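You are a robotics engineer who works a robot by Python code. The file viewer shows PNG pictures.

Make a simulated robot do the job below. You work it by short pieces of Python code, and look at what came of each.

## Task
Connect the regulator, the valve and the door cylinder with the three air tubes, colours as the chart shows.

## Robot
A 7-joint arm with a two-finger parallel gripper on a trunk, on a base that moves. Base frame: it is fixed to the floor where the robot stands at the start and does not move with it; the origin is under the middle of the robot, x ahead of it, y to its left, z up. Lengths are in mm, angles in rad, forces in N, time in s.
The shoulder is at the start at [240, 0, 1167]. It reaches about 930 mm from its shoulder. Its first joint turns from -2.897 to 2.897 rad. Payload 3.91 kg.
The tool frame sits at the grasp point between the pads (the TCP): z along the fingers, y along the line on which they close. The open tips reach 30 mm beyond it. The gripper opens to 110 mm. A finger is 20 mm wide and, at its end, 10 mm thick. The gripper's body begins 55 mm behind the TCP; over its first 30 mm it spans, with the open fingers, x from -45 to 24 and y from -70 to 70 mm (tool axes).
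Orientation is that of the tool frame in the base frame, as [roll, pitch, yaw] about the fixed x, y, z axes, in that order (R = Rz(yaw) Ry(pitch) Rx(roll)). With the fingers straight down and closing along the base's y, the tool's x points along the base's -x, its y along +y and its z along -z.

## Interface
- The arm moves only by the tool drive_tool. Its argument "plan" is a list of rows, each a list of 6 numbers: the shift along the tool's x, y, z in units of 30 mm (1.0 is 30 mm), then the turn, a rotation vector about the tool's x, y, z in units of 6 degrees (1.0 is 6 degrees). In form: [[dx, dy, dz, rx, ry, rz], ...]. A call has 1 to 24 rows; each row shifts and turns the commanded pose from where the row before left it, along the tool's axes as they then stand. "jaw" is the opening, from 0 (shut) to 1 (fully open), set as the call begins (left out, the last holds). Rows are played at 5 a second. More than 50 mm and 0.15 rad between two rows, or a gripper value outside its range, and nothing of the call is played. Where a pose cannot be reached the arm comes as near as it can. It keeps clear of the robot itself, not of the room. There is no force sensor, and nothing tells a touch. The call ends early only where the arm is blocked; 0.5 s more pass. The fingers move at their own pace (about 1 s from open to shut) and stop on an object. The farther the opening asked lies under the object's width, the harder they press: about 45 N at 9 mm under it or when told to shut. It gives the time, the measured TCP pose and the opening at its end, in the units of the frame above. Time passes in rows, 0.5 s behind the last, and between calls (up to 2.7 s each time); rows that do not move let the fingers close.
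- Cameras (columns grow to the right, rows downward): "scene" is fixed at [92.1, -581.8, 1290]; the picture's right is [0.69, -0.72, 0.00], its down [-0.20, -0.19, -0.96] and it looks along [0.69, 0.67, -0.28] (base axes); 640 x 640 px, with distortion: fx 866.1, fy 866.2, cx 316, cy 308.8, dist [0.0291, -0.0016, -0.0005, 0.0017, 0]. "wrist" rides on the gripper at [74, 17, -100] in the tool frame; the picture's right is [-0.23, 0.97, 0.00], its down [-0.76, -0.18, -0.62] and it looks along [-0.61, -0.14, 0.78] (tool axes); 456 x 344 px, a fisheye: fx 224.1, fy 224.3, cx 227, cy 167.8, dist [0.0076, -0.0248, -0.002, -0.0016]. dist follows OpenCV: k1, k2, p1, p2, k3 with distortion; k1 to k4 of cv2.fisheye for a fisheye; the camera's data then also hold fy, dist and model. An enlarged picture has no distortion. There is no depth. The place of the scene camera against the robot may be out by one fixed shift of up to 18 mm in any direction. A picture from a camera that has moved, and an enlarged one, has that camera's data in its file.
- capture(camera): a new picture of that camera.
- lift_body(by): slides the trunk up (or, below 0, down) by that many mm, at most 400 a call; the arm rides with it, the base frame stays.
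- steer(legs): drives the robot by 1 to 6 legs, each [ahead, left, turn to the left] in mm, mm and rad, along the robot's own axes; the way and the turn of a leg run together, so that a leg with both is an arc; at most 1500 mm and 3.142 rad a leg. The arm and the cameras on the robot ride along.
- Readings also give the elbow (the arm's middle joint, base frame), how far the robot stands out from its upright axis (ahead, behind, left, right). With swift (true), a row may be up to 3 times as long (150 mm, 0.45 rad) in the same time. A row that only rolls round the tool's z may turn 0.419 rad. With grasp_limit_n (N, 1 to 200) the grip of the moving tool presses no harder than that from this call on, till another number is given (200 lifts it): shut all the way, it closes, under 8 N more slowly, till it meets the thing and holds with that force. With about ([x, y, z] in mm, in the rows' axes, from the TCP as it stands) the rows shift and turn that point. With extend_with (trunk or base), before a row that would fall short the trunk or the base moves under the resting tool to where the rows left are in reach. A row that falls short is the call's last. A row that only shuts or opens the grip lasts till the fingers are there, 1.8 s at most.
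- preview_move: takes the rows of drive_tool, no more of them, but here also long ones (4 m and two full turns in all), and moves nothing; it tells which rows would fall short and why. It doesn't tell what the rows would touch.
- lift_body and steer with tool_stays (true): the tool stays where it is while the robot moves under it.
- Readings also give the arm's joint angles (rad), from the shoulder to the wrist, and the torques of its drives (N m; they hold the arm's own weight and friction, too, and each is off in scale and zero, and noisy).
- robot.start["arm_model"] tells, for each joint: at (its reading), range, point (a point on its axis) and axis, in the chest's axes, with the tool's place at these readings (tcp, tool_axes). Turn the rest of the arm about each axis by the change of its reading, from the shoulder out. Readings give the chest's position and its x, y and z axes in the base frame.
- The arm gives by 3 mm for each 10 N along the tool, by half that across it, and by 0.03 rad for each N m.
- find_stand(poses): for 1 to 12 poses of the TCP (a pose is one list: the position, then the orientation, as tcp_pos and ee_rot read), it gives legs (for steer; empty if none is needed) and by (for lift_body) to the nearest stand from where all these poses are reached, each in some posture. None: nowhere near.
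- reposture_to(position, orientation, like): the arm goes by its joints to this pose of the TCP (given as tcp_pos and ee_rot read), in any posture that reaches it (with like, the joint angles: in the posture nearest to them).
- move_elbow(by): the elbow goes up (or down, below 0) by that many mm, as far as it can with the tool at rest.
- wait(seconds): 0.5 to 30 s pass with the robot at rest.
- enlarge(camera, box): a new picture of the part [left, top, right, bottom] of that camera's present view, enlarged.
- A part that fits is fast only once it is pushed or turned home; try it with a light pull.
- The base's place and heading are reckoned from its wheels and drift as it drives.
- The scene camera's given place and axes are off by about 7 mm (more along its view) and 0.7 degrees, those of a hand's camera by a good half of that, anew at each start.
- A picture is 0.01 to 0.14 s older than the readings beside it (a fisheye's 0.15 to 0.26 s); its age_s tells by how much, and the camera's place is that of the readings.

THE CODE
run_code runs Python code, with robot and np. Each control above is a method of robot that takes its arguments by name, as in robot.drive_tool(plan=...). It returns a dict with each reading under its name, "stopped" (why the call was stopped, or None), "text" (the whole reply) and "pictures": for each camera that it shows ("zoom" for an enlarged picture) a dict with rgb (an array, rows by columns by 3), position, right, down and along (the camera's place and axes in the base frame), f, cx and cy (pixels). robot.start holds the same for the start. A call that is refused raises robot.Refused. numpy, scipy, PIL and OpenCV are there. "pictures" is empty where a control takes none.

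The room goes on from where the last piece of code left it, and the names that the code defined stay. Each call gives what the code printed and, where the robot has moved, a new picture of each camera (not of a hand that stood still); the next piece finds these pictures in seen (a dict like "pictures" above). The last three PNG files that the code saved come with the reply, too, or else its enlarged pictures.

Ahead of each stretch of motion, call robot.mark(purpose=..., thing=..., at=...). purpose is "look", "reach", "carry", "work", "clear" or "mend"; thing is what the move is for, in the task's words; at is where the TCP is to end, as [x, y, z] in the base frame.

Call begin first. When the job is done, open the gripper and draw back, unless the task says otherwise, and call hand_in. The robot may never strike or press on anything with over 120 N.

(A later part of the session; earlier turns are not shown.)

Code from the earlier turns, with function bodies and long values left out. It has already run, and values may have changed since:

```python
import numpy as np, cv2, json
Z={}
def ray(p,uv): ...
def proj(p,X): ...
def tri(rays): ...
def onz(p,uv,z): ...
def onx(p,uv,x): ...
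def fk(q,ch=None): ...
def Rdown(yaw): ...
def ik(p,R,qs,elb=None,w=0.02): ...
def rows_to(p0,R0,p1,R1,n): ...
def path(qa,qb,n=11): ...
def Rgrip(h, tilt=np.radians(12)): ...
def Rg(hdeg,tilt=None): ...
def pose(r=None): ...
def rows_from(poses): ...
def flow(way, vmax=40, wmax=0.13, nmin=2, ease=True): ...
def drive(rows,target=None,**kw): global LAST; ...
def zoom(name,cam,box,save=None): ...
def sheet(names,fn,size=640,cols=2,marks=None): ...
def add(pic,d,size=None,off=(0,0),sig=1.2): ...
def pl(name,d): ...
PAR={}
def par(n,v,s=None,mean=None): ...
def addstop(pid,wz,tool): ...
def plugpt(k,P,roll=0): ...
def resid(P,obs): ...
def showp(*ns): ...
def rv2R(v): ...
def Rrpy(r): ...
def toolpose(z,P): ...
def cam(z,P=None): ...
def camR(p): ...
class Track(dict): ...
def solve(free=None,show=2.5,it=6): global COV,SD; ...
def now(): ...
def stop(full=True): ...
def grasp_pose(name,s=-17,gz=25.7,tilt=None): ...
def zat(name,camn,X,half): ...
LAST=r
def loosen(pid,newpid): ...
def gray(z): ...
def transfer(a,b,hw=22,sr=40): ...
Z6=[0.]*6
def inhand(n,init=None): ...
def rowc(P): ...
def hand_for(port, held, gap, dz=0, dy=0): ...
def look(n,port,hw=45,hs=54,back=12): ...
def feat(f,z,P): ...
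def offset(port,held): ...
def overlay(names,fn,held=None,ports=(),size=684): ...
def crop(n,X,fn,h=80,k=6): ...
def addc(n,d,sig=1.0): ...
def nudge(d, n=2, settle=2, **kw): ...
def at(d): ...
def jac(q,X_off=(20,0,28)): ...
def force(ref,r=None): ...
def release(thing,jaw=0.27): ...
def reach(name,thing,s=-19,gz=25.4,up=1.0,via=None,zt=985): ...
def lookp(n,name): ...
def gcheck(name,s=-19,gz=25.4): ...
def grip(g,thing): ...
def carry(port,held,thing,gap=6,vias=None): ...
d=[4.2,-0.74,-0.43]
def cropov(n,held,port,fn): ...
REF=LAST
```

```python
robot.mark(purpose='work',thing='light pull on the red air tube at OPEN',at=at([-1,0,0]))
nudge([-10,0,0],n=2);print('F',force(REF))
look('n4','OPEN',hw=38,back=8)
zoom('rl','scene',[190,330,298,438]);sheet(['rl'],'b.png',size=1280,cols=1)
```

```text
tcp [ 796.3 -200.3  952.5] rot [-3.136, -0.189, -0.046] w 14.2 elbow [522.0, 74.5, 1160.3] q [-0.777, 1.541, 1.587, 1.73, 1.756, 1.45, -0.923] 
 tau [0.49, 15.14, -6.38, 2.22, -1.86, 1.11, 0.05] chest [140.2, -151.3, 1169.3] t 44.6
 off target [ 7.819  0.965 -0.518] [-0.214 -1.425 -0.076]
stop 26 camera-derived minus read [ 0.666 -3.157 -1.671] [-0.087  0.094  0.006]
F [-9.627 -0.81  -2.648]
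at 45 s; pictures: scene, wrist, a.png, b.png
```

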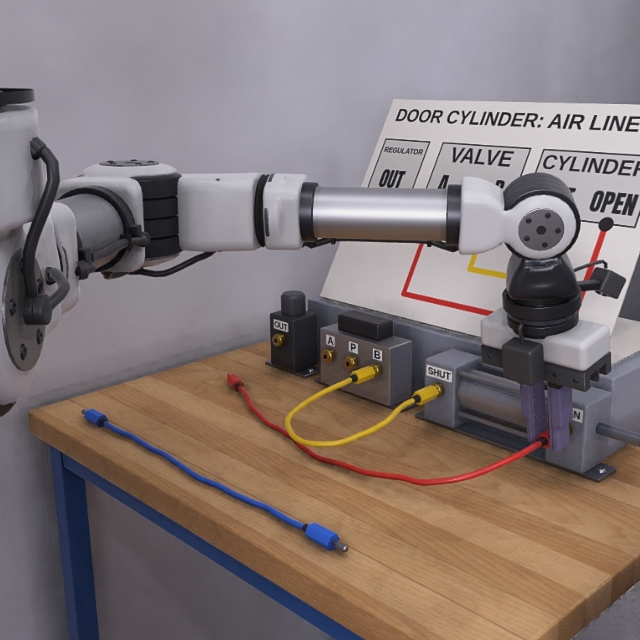

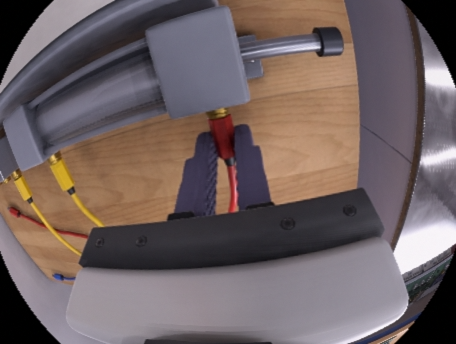

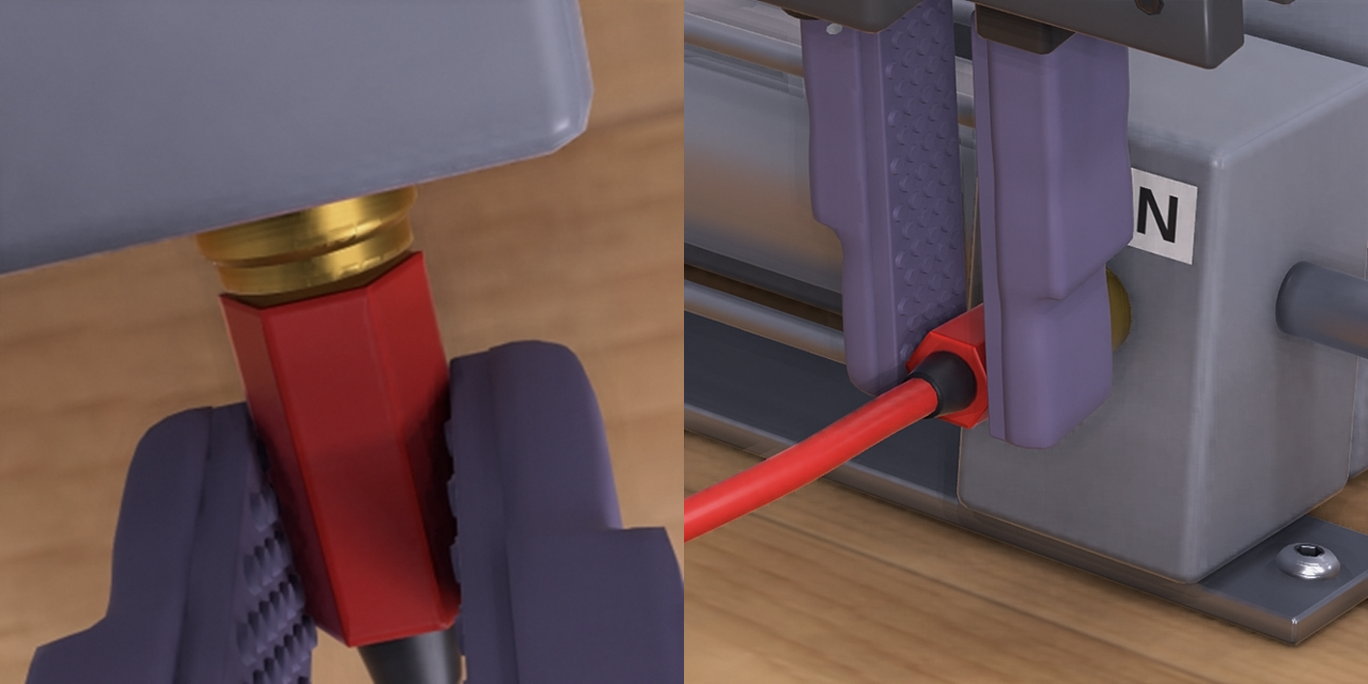

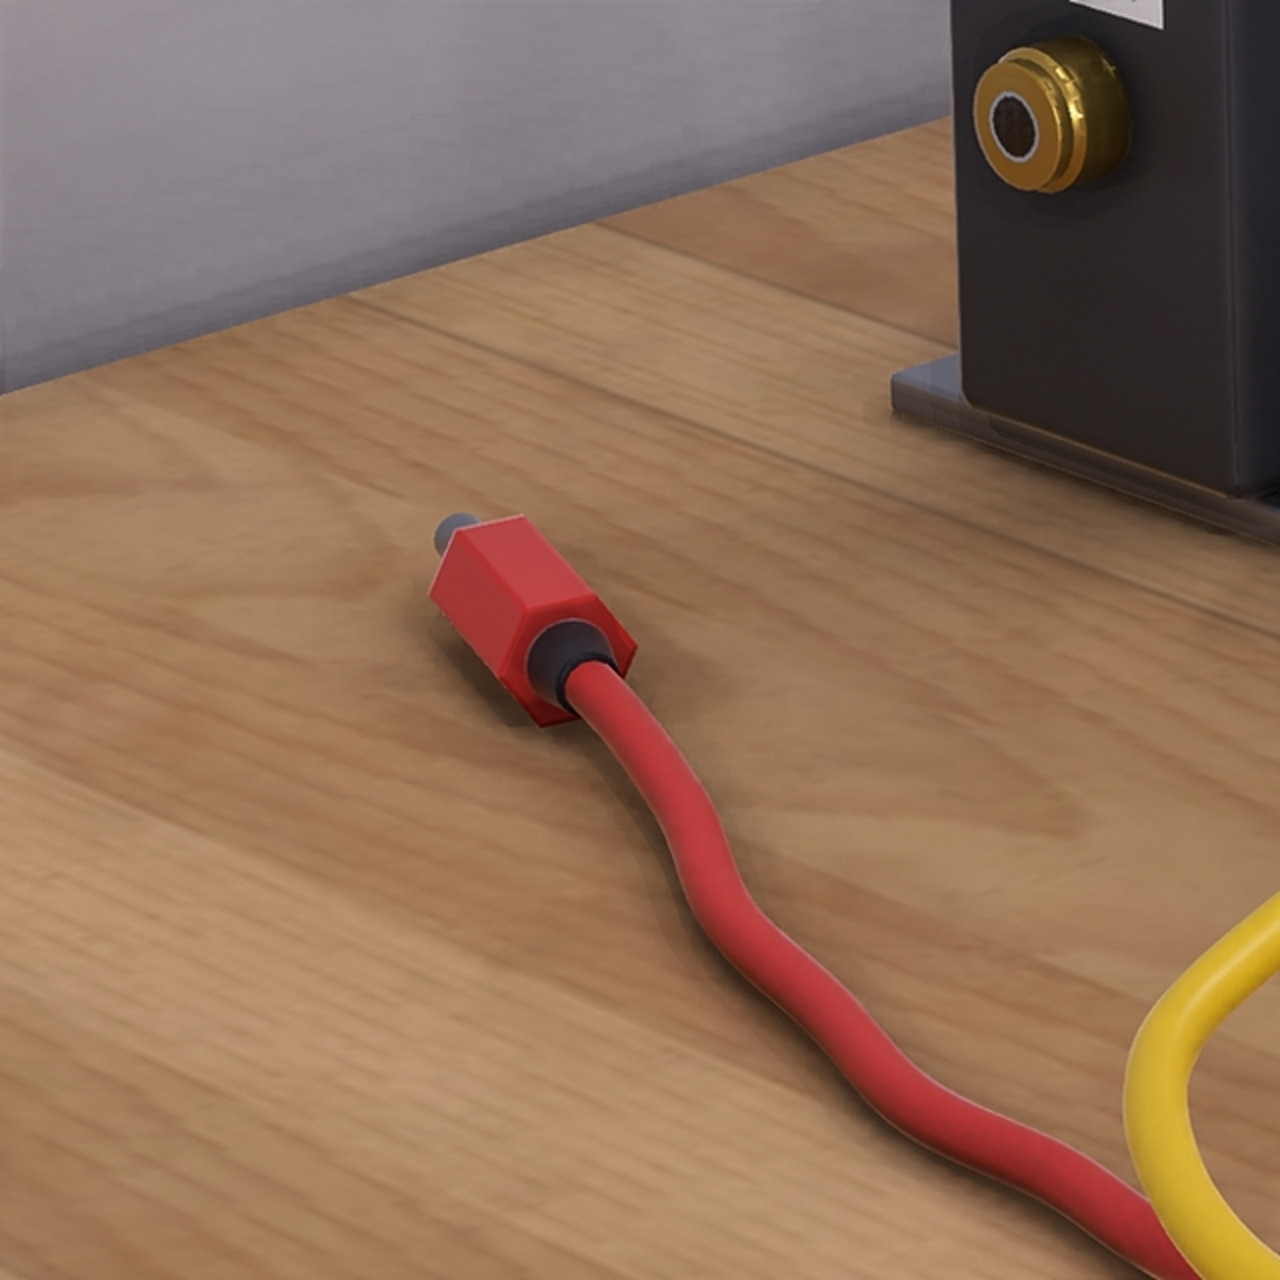

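```python
nudge([4.2,0,0],n=1);print('F',force(REF))
look('n5','OPEN',hw=38,back=8)
par('rL',[770,205,0,1.15,0],[80,80,.3,1,.01])
add('rl',pl('rL',dict(f2=(524,516),f1=(457,530),f0=(428,594),b2=(595,595),b1=(527,609),b0=(497,674),b5=(539,727),b3=(637,649))),1280,sig=1.5)
add('rl',{'OUT':(1013,125)},1280)
solve();showp('rL','OUT');print(np.degrees(PAR['rL'][3]))
```

```text
tcp [ 796.4 -200.3  952.9] rot [-3.134, -0.177, -0.047] w 14.2 elbow [524.5, 73.0, 1157.7] q [-0.77, 1.541, 1.587, 1.716, 1.745, 1.457, -0.915] 
 tau [1.69, 16.93, -8.29, -0.84, 0.15, -0.51, 0.05] chest [138.8, -151.6, 1169.3] t 45.3
 off target [-4.43   1.752  1.235] [ 0.188  0.635 -0.04 ]
stop 27 camera-derived minus read [-0.226 -3.11  -1.234] [-0.092  0.038 -0.036]
F [ 2.178 -1.383 -3.331]
rms 0.68 last step 0.0004
  big g2i rR:b3 [-4.601 -1.25 ]
rL [774.266 242.916  -0.013   1.146   0.007] +- [0.861 1.009 0.3   0.009 0.007]
OUT [840.206 226.779 927.175] +- [0.583 0.661 0.554]
65.64383240018618
at 45 s; pictures: scene, wrist, a.png
```

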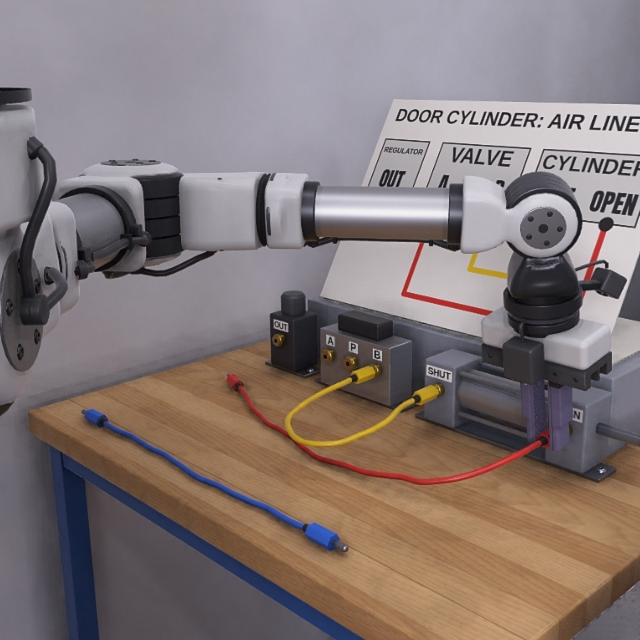

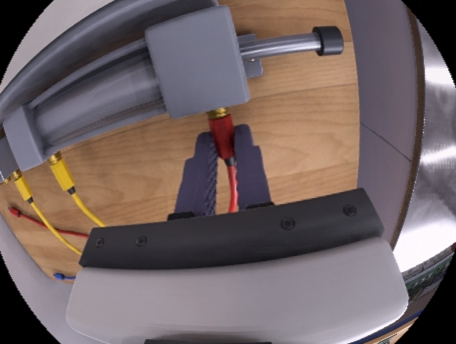

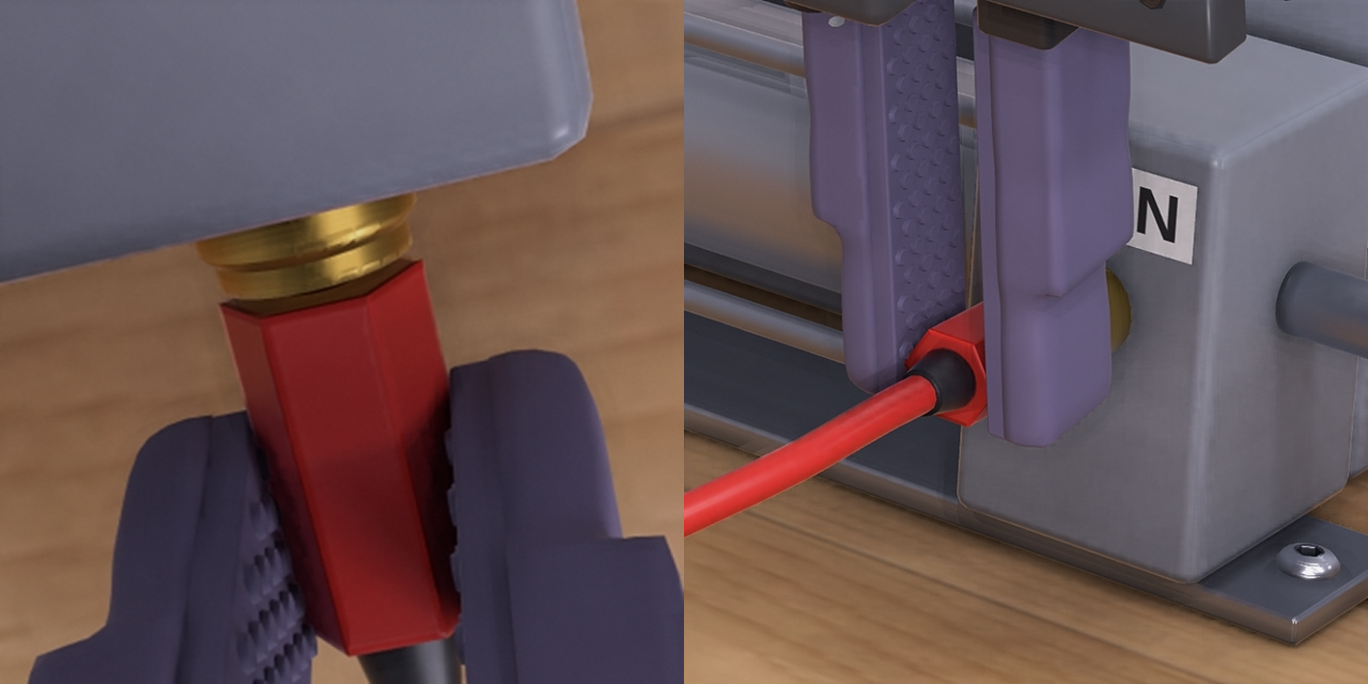

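```python
robot.mark(purpose='work',thing='press the red air tube home in the OPEN port',at=at([1.5,0,0]))
nudge([11.5,0,0.5],n=4);print('F',force(REF))
look('n6','OPEN',hw=38,back=8)
sheet(['n3a','n6a','n3b','n6b'],'a.png',size=684)
```

```text
tcp [ 799.  -200.3  953.7] rot [-3.131, -0.152, -0.046] w 14.2 elbow [528.3, 66.7, 1161.6] q [-0.749, 1.543, 1.587, 1.681, 1.723, 1.475, -0.899] 
 tau [3.62, 21.47, -13.56, -5.86, 4.3, -4.41, 0.15] chest [136.4, -150.4, 1170.6] t 46.6
 off target [-8.777  2.032  0.917] [0.282 1.404 0.103]
stop 28 camera-derived minus read [-1.807 -3.333 -2.108] [-0.086  0.091 -0.025]
F [26.347 -3.956 -1.265]
at 47 s; pictures: scene, wrist, a.png
```

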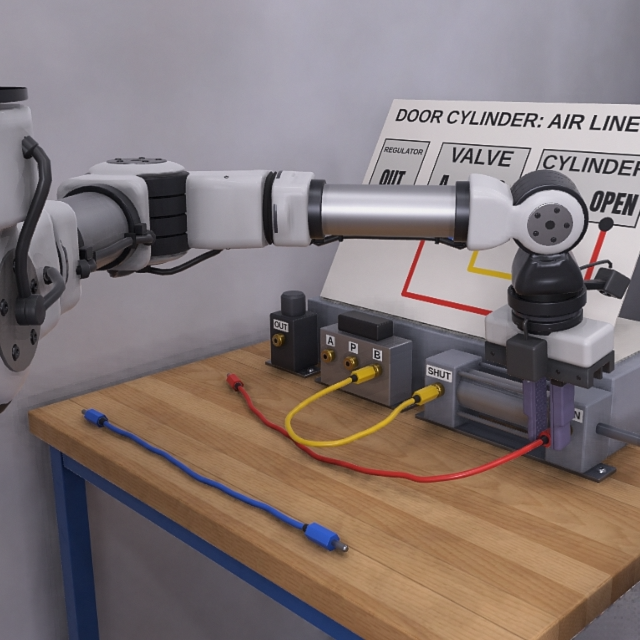

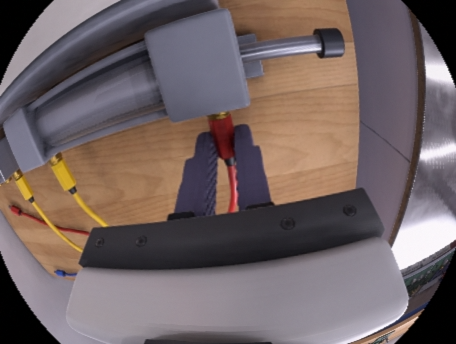

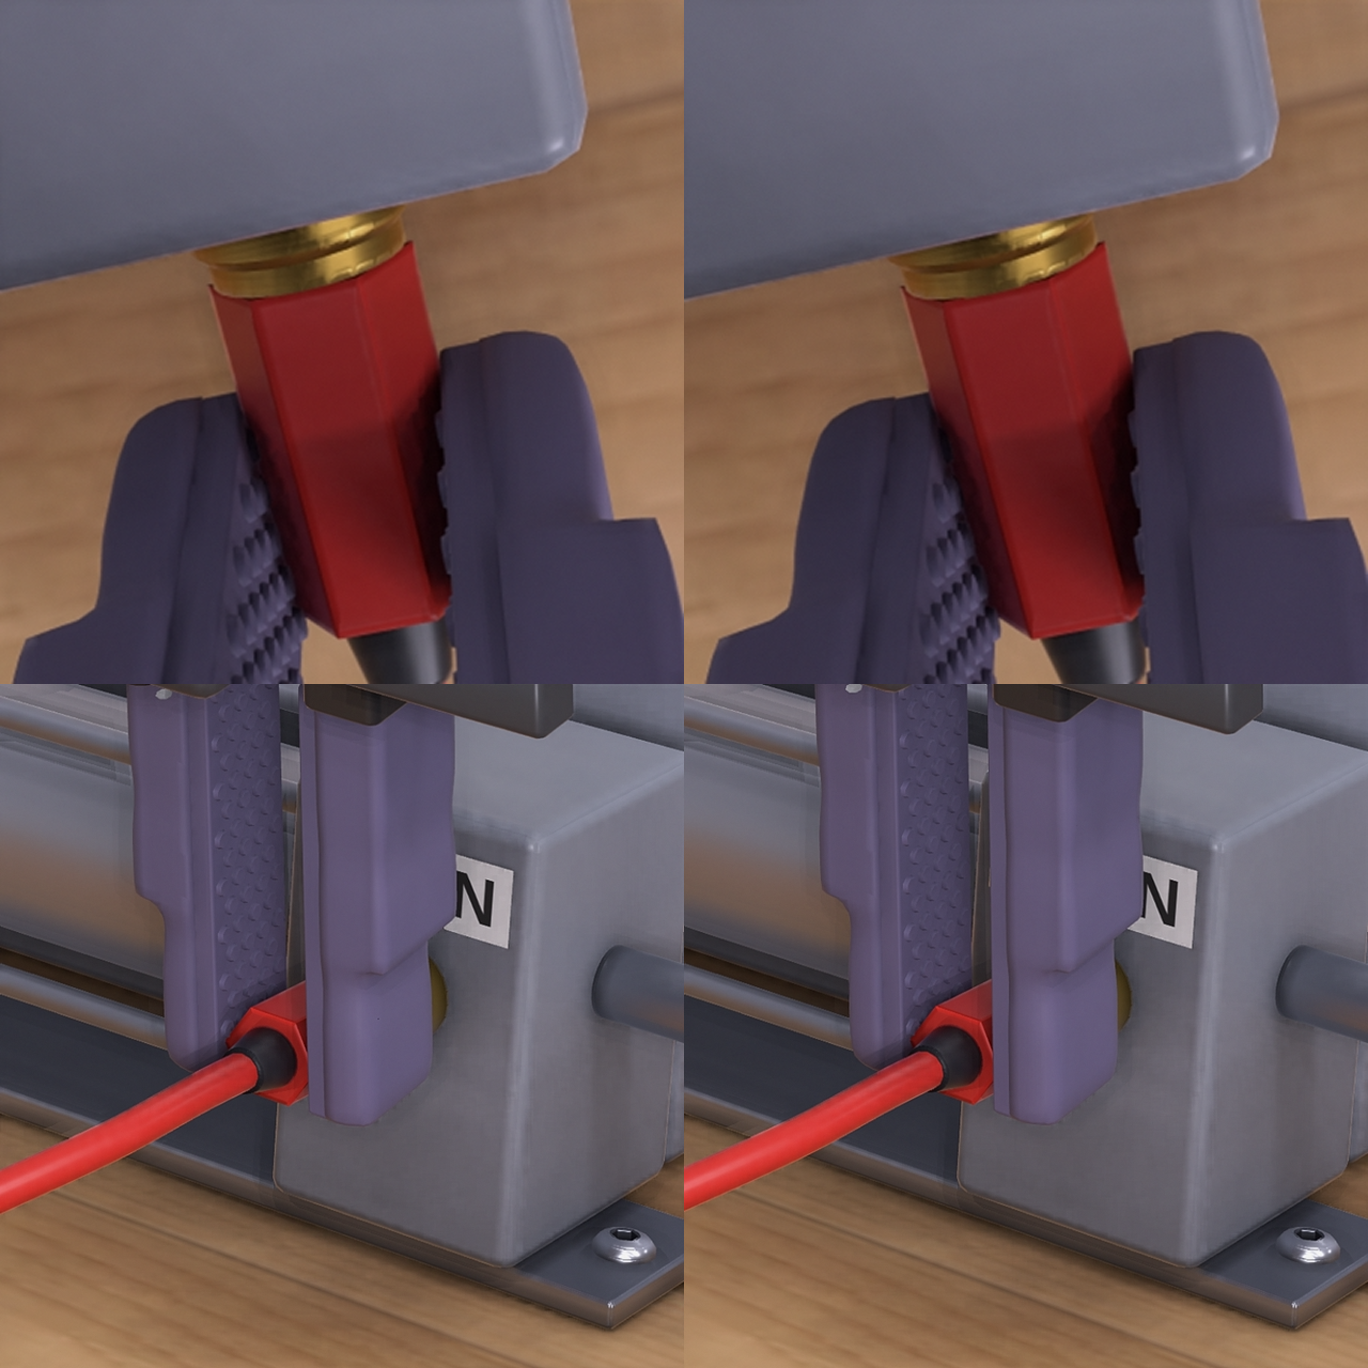

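```python
robot.mark(purpose='work',thing='light pull on the red air tube at OPEN',at=at([-1,0,0]))
nudge([-15.0,0,0],n=4);print('F',force(REF))
look('n7','OPEN',hw=38,back=8)
sheet(['n4a','n7a','n4b','n7b'],'a.png',size=684)
```

```text
tcp [ 798.7 -201.5  952.7] rot [-3.135, -0.183, -0.042] w 14.2 elbow [523.9, 72.3, 1157.7] q [-0.771, 1.543, 1.587, 1.721, 1.751, 1.452, -0.922] 
 tau [2.34, 15.89, -7.93, 2.08, -1.59, 0.37, 0.07] chest [141.3, -151.6, 1170.8] t 47.9
 off target [15.591 -0.156  0.054] [-0.261 -1.81   0.204]
stop 29 camera-derived minus read [-1.507 -1.464 -0.767] [-0.109  0.059 -0.014]
F [-7.025 -2.851 -1.041]
at 48 s; pictures: scene, wrist, a.png
```

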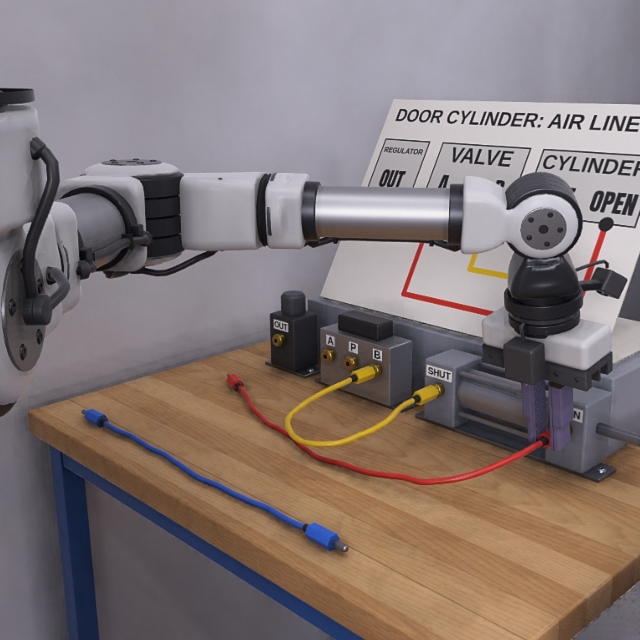

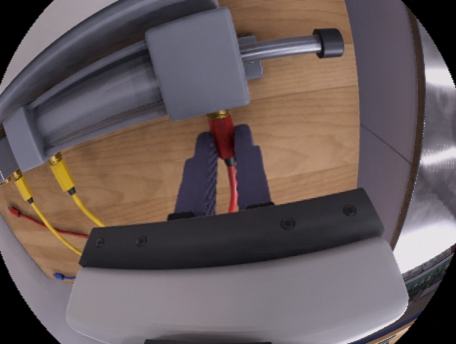

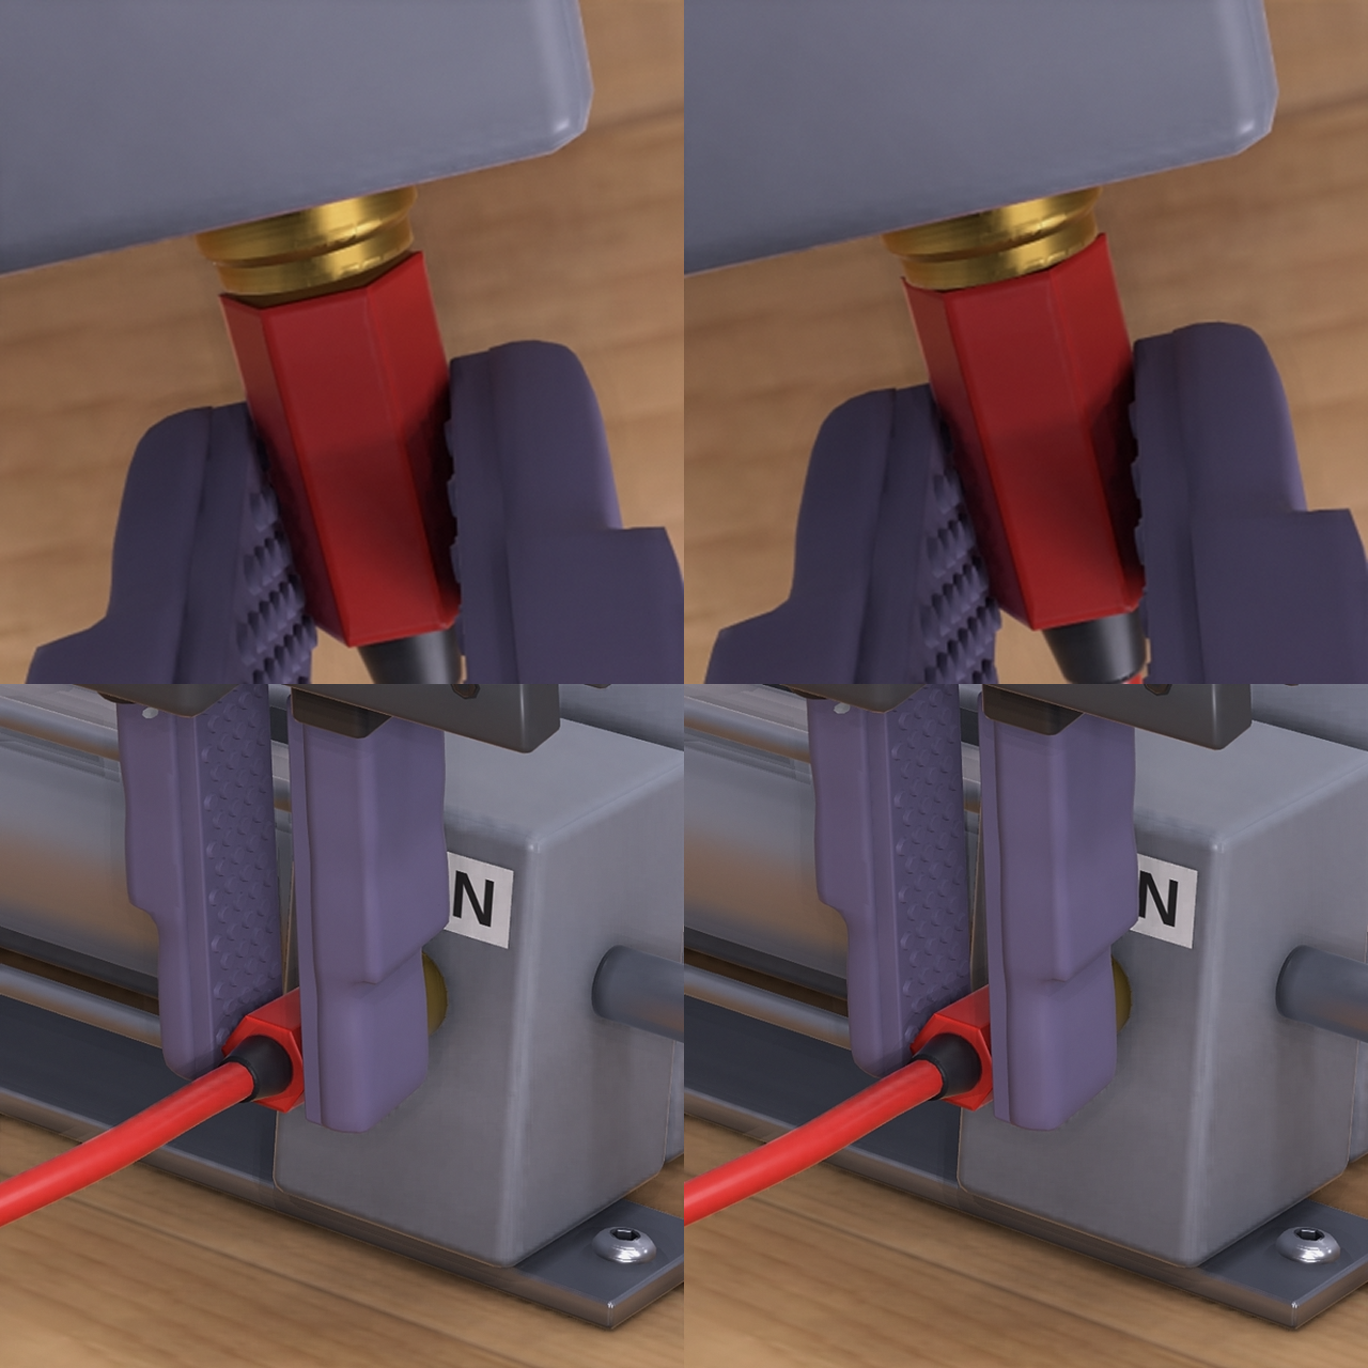

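```python
nudge([-2.0,0,0],n=1);print('F',force(REF))
look('n8','OPEN',hw=38,back=8)
sheet(['n7a','n8a','n7b','n8b'],'a.png',size=684)
```

```text
tcp [ 797.2 -200.7  952.1] rot [-3.136, -0.185, -0.045] w 14.2 elbow [521.3, 75.4, 1153.5] q [-0.775, 1.529, 1.574, 1.728, 1.765, 1.464, -0.922] 
 tau [1.76, 15.99, -7.39, 2.51, -1.98, 0.87, 0.02] chest [141.2, -151.6, 1170.8] t 48.6
 off target [ 1.252  1.449 -0.216] [-0.007 -0.141 -0.175]
stop 30 camera-derived minus read [-0.883 -1.315 -0.292] [-0.041 -0.072  0.022]
F [-9.861 -2.028 -0.57 ]
at 49 s; pictures: scene, wrist, a.png
```

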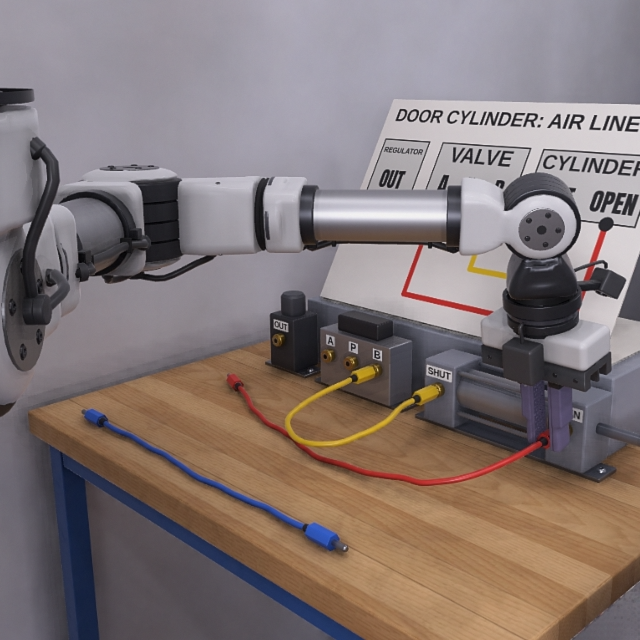

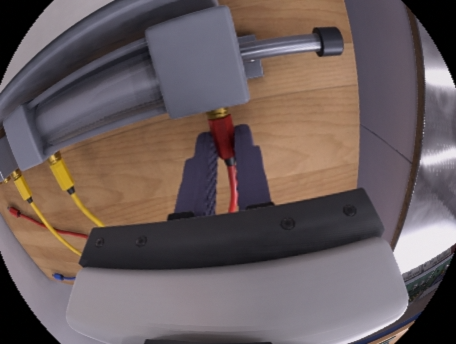

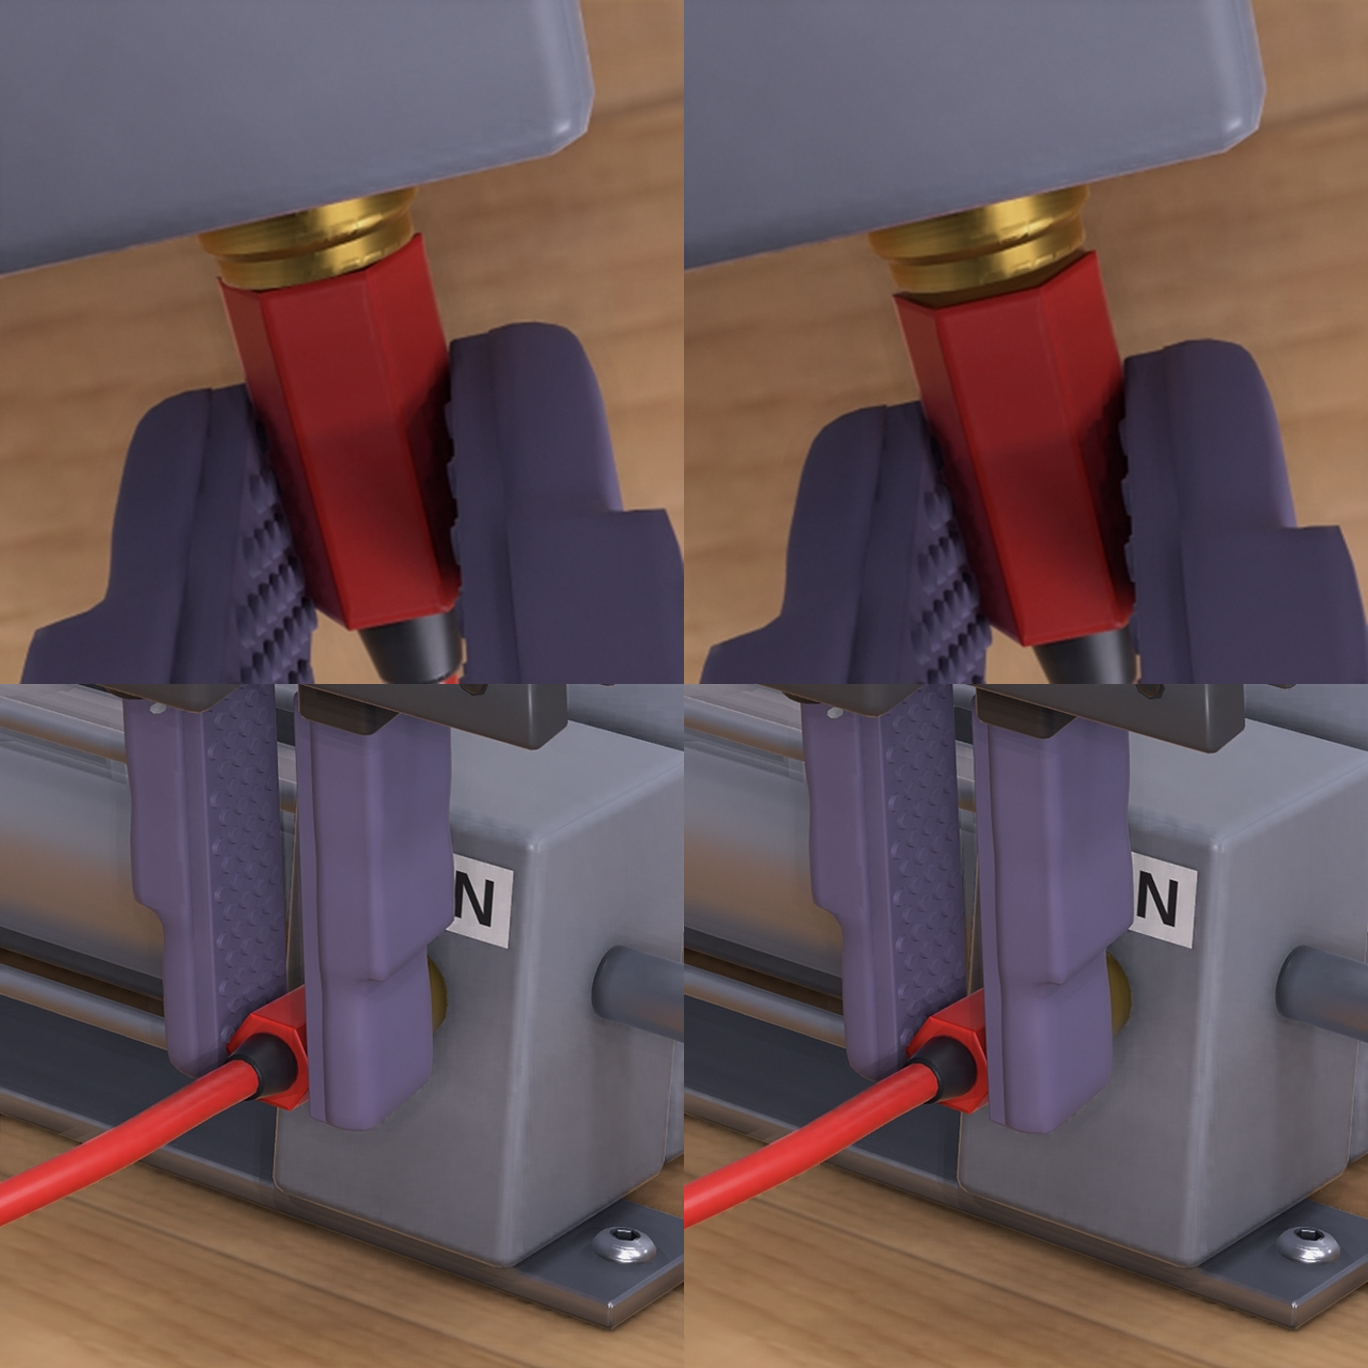

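```python
def strokes(steps,settle=2,**kw):
    # steps: list of (along,left,up, rows)
    t,R=now();F=Rrpy([0,0,PAR['row'][2]]);rows=[]
    for *d,n in steps: rows+=[[float(x) for x in R.T@F@np.array(d,float)/30/n]+[0.,0.,0.]]*n
    drive(rows+[Z6]*settle,**kw);stop()
robot.mark(purpose='work',thing='press the red air tube home in the OPEN port',at=at([1.2,0,0]))
strokes([(13,0,0,4),(0,0,0,2),(-7,0,0,2)]);print('F',force(REF))
look('n9','OPEN',hw=38,back=8)
```

```text
tcp [ 797.5 -202.2  951.5] rot [-3.135, -0.173, -0.046] w 14.2 elbow [523.1, 71.7, 1155.3] q [-0.766, 1.531, 1.576, 1.71, 1.752, 1.47, -0.911] 
 tau [2.17, 16.69, -8.98, -0.61, 0.17, -0.77, 0.1] chest [140.5, -151.9, 1169.2] t 50.7
stop 31 camera-derived minus read [ 0.472  0.457 -0.159] [-0.103 -0.093 -0.059]
F [ 2.701 -2.314 -2.618]
at 51 s; pictures: scene, wrist, a.png
```

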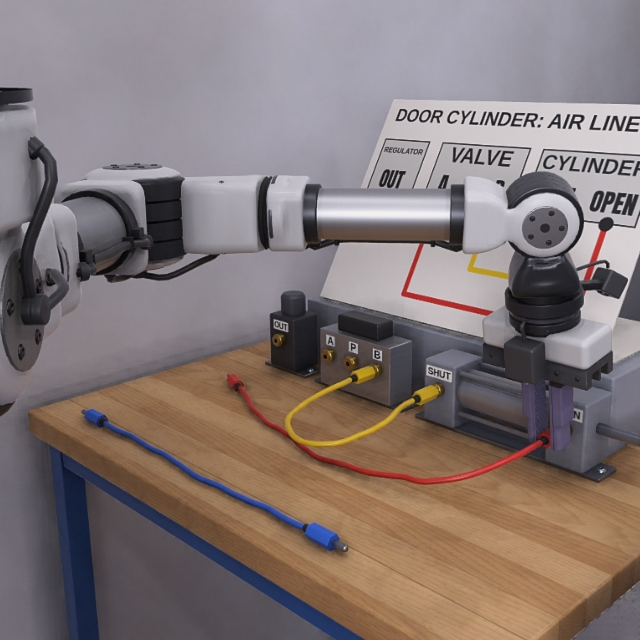

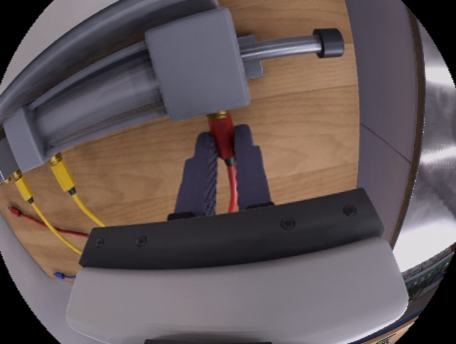

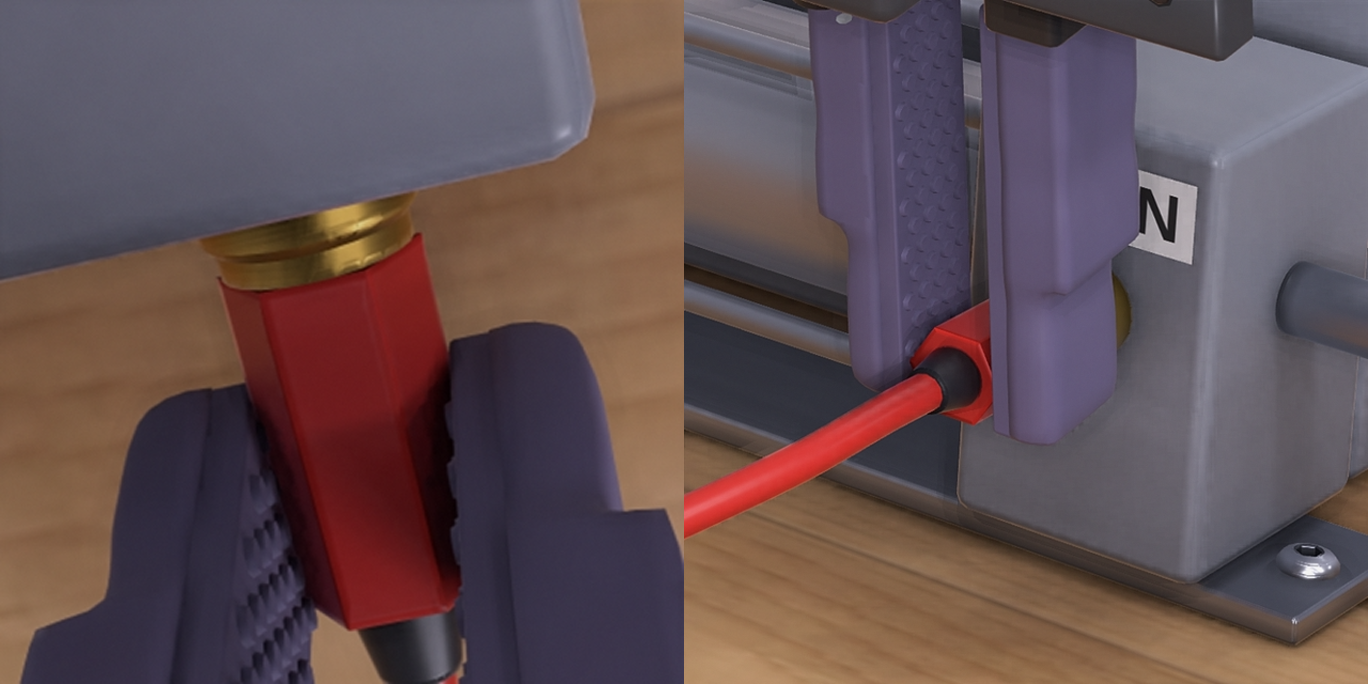

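```python
release('red air tube at OPEN')
reach('rL','red air tube, left plug',up=0.3,zt=990)
lookp('o1','rL')
```

```text
tcp [ 799.9 -201.6  950.9] rot [-3.135, -0.175, -0.054] w 29.1 elbow [525.4, 68.7, 1155.2] q [-0.764, 1.529, 1.576, 1.709, 1.754, 1.468, -0.902] 
 tau [0.58, 17.49, -9.21, -0.33, 0.1, -0.08, 0.02] chest [140.7, -152.0, 1169.2] t 51.5
stop 32 camera-derived minus read [-0.296 -1.869  0.357] [-0.188  0.072  0.033]
18 every row is in reach
tcp [762.5 222.7 911.9] rot [-3.141, -0.175, 1.149] w 29.2 elbow [387.7, 175.0, 1140.3] q [-1.253, 1.489, 1.618, 1.309, 1.803, 1.445, -1.227] 
 tau [0.01, 20.65, -7.31, -0.57, 0.13, -0.04, 0.03] chest [140.4, -152.1, 1169.3] t 55.2
 off target [-2.112  1.111  0.168] [0.038 0.019 0.195]
stop 33 camera-derived minus read [-1.121 -0.52  -0.183] [ 0.103 -0.088 -0.293]
at 55 s; pictures: scene, wrist, a.png
```

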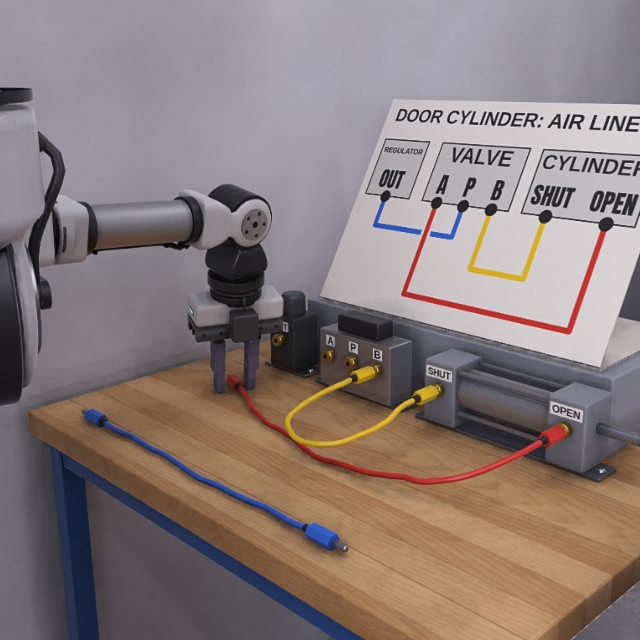

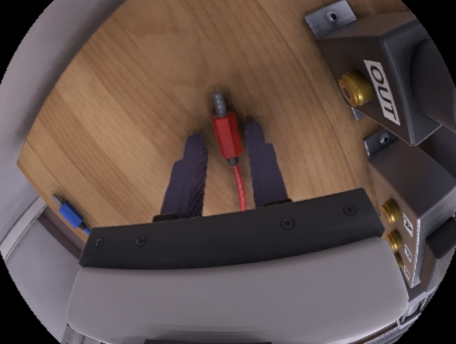

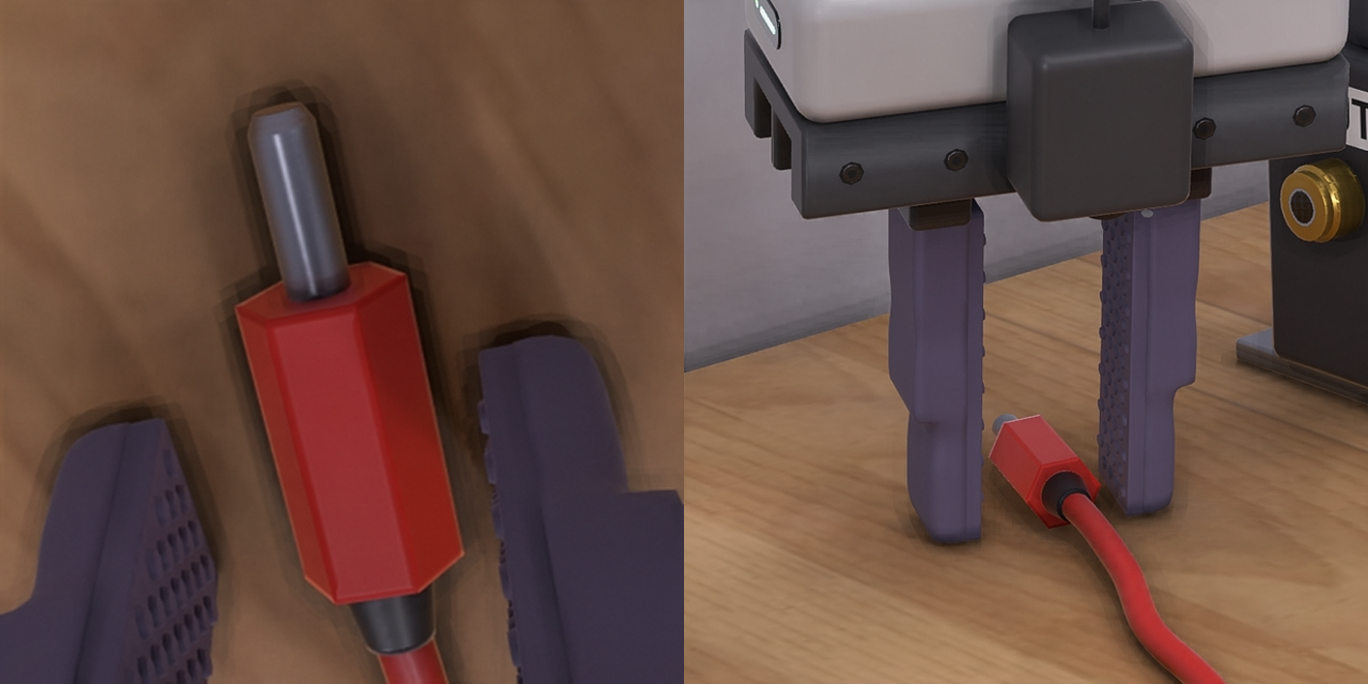

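```python
add('o1a',pl('rL',dict(f0=(236,308),f1=(268,324),f2=(356,306),f3=(406,273),f4=(370,261),b0=(305,579),b1=(336,604),b2=(420,594),b3=(465,554),tip=(278,108))),684,sig=1.5)
add('o1b',{'T:r-a':(851,172),'T:r-b':(956,159),'T:r+b':(1204,128),'T:r+a':(1304,115)},684,(684,0))
solve();g=gcheck('rL')
t,R=now();d=g[0]-t
if abs(d[2])<1.2 and np.linalg.norm(d)<2.5: g=(t,R)
grip(g,'red air tube, left plug')
lookp('o2','rL');zat('o2c','wrist',PAR['OUT'],32);zat('o2d','wrist',(PAR['A']+PAR['P'])/2,34);sheet(['o2a','o2b','o2c','o2d'],'a.png',size=684)
```

```text
rms 0.69 last step 0.0003
  big g2i rR:b3 [-4.567 -1.231]
  big n2a rH:tip [-0.43  -3.755]
plug base in tool [19.685  2.504 28.558] tip corner over bench 0.3009363807295813 shift [ 2.453 -0.049  0.327] turn [-0.085 -0.021 -0.551]
tcp [762.4 222.5 911.9] rot [-3.141, -0.175, 1.149] w 14.3 elbow [387.7, 175.0, 1140.3] q [-1.253, 1.489, 1.616, 1.309, 1.803, 1.445, -1.227] 
 tau [0.22, 19.8, -7.28, -0.53, 0.15, 0.04, 0.0] chest [140.4, -152.1, 1169.2] t 56.0
stop 34 camera-derived minus read [-0.948 -0.472 -0.188] [ 0.077 -0.124 -0.29 ]
at 56 s; pictures: scene, wrist, a.png
```

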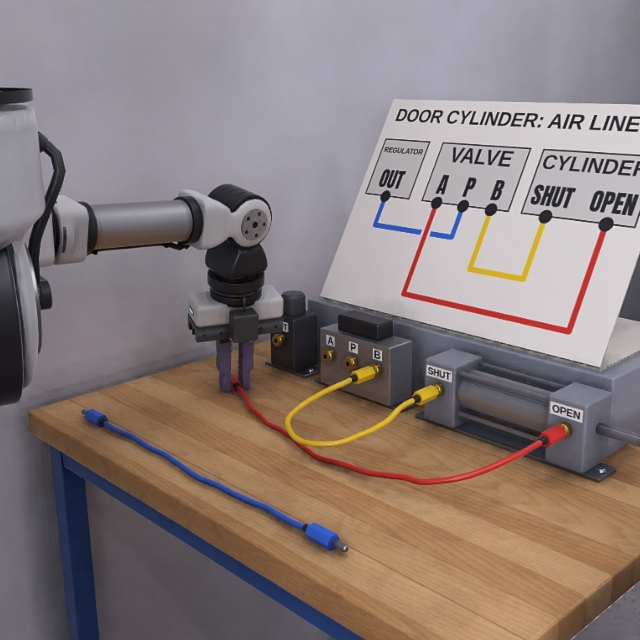

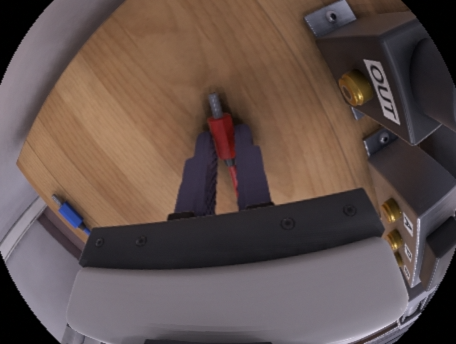

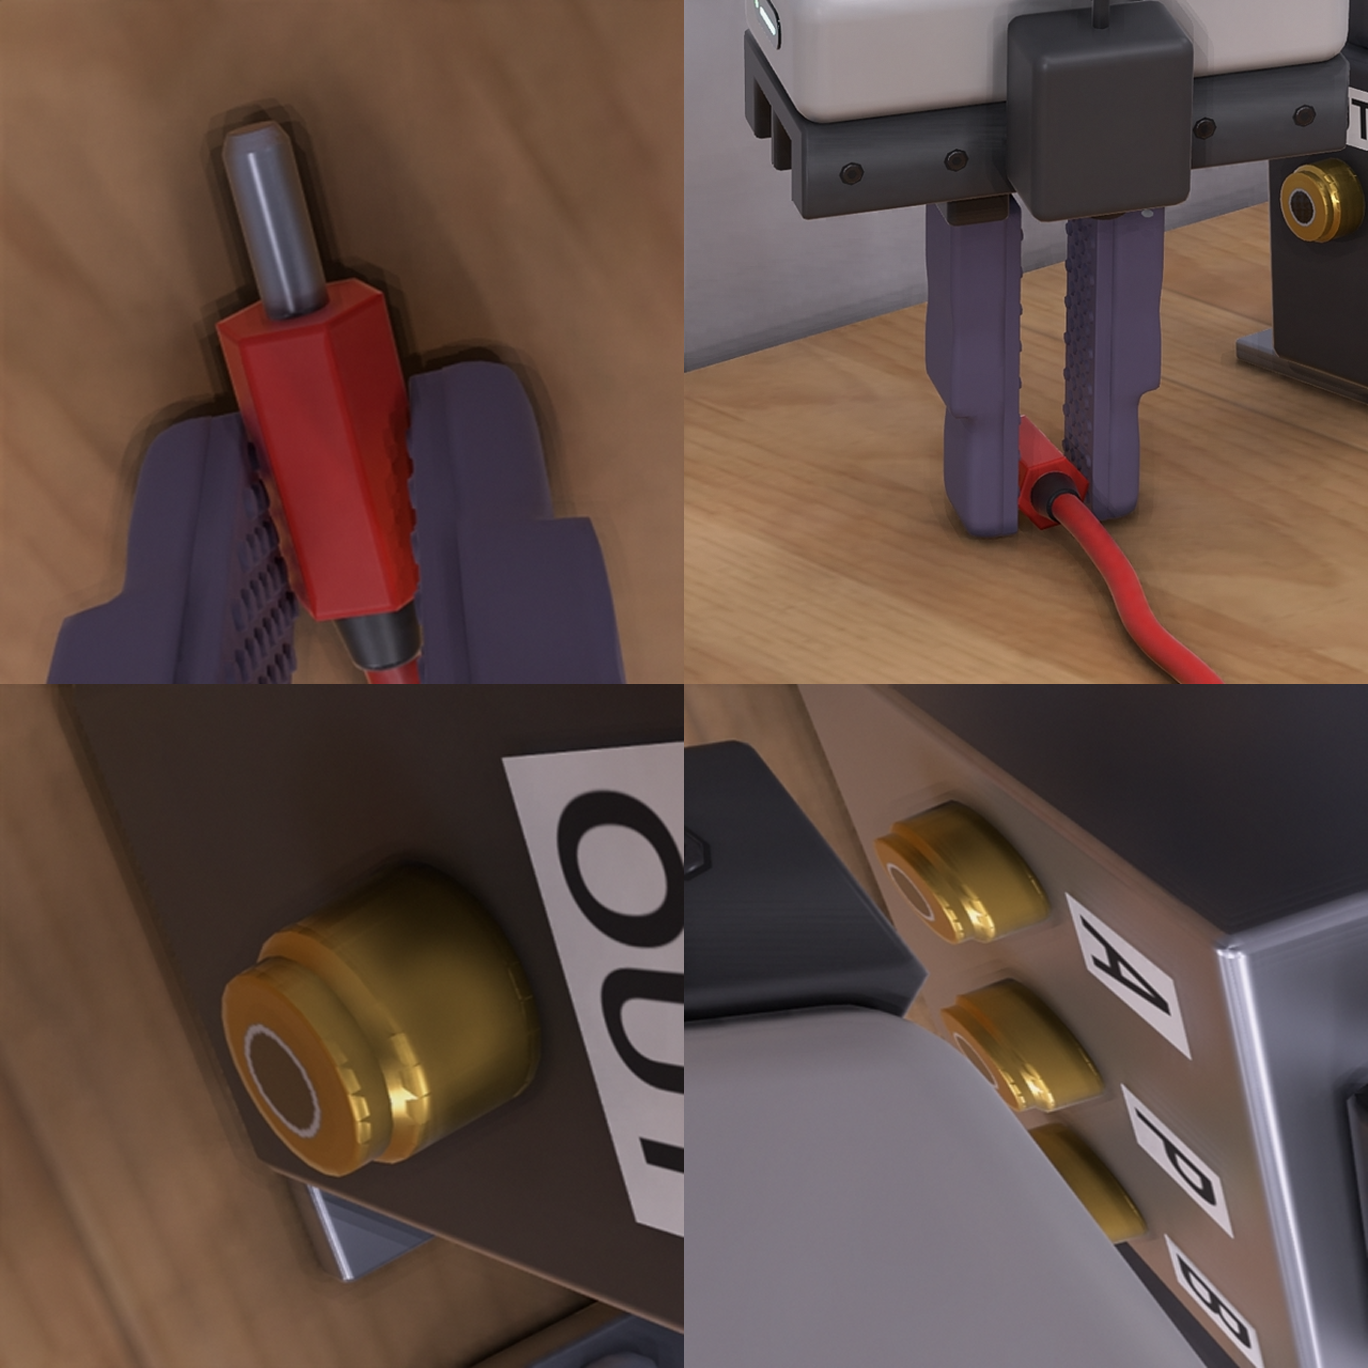

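```python
inhand('rK')
add('o2a',pl('rK',dict(f0=(217,326),f1=(242,343),f2=(329,323),f3=(383,291),f4=(351,277),b1=(315,619),b2=(399,609),tip=(249,127))),684,sig=1.5)
add('o2b',{'T:r-a':(852,173),'T:r-b':(956,159),'T:r+b':(1204,128),'T:r+a':(1304,115),'rK:b2':(1063,458),'rK:b5':(1040,529)},684,(684,0),sig=1.5)
add('o2c',{'OUT':(282,1080)},684,(0,684),sig=1.5)
add('o2d',{'A':(912,893)},684,(684,684),sig=1.5)
solve();showp('rK','A','OUT')
carry('A','rK','red air tube to port A',gap=5)
look('q1','A',hw=38,back=10);crop('q1b',PAR['A']-[3,0,0],'b.png')
```

```text
rms 0.69 last step 0.0009
  big g2i rR:b3 [-4.586 -1.237]
  big n2a rH:tip [-0.441 -3.83 ]
rK [19.764 -0.23  28.006 -0.117 -0.17  -0.01 ] +- [0.244 0.12  0.595 0.014 0.016 0.005]
A [836.072 131.384 927.388] +- [0.359 0.387 0.499]
OUT [839.874 226.706 927.451] +- [0.372 0.402 0.495]
14 every row is in reach
tcp [790.5 134.9 951.8] rot [3.139, -0.175, -0.046] w 14.3 elbow [393.7, 173.9, 1151.0] q [-1.229, 1.515, 1.546, 1.426, 1.653, 1.414, -0.155] 
 tau [1.08, 20.1, -8.93, -0.47, 0.0, -0.13, -0.02] chest [140.7, -151.9, 1169.2] t 59.2
 off target [-0.38   1.672  0.165] [-0.158 -0.253  0.214]
stop 35 camera-derived minus read [ 0.2   -2.199  0.592] [-0.061  0.117 -0.153]
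at 59 s; pictures: scene, wrist, a.png, b.png
```

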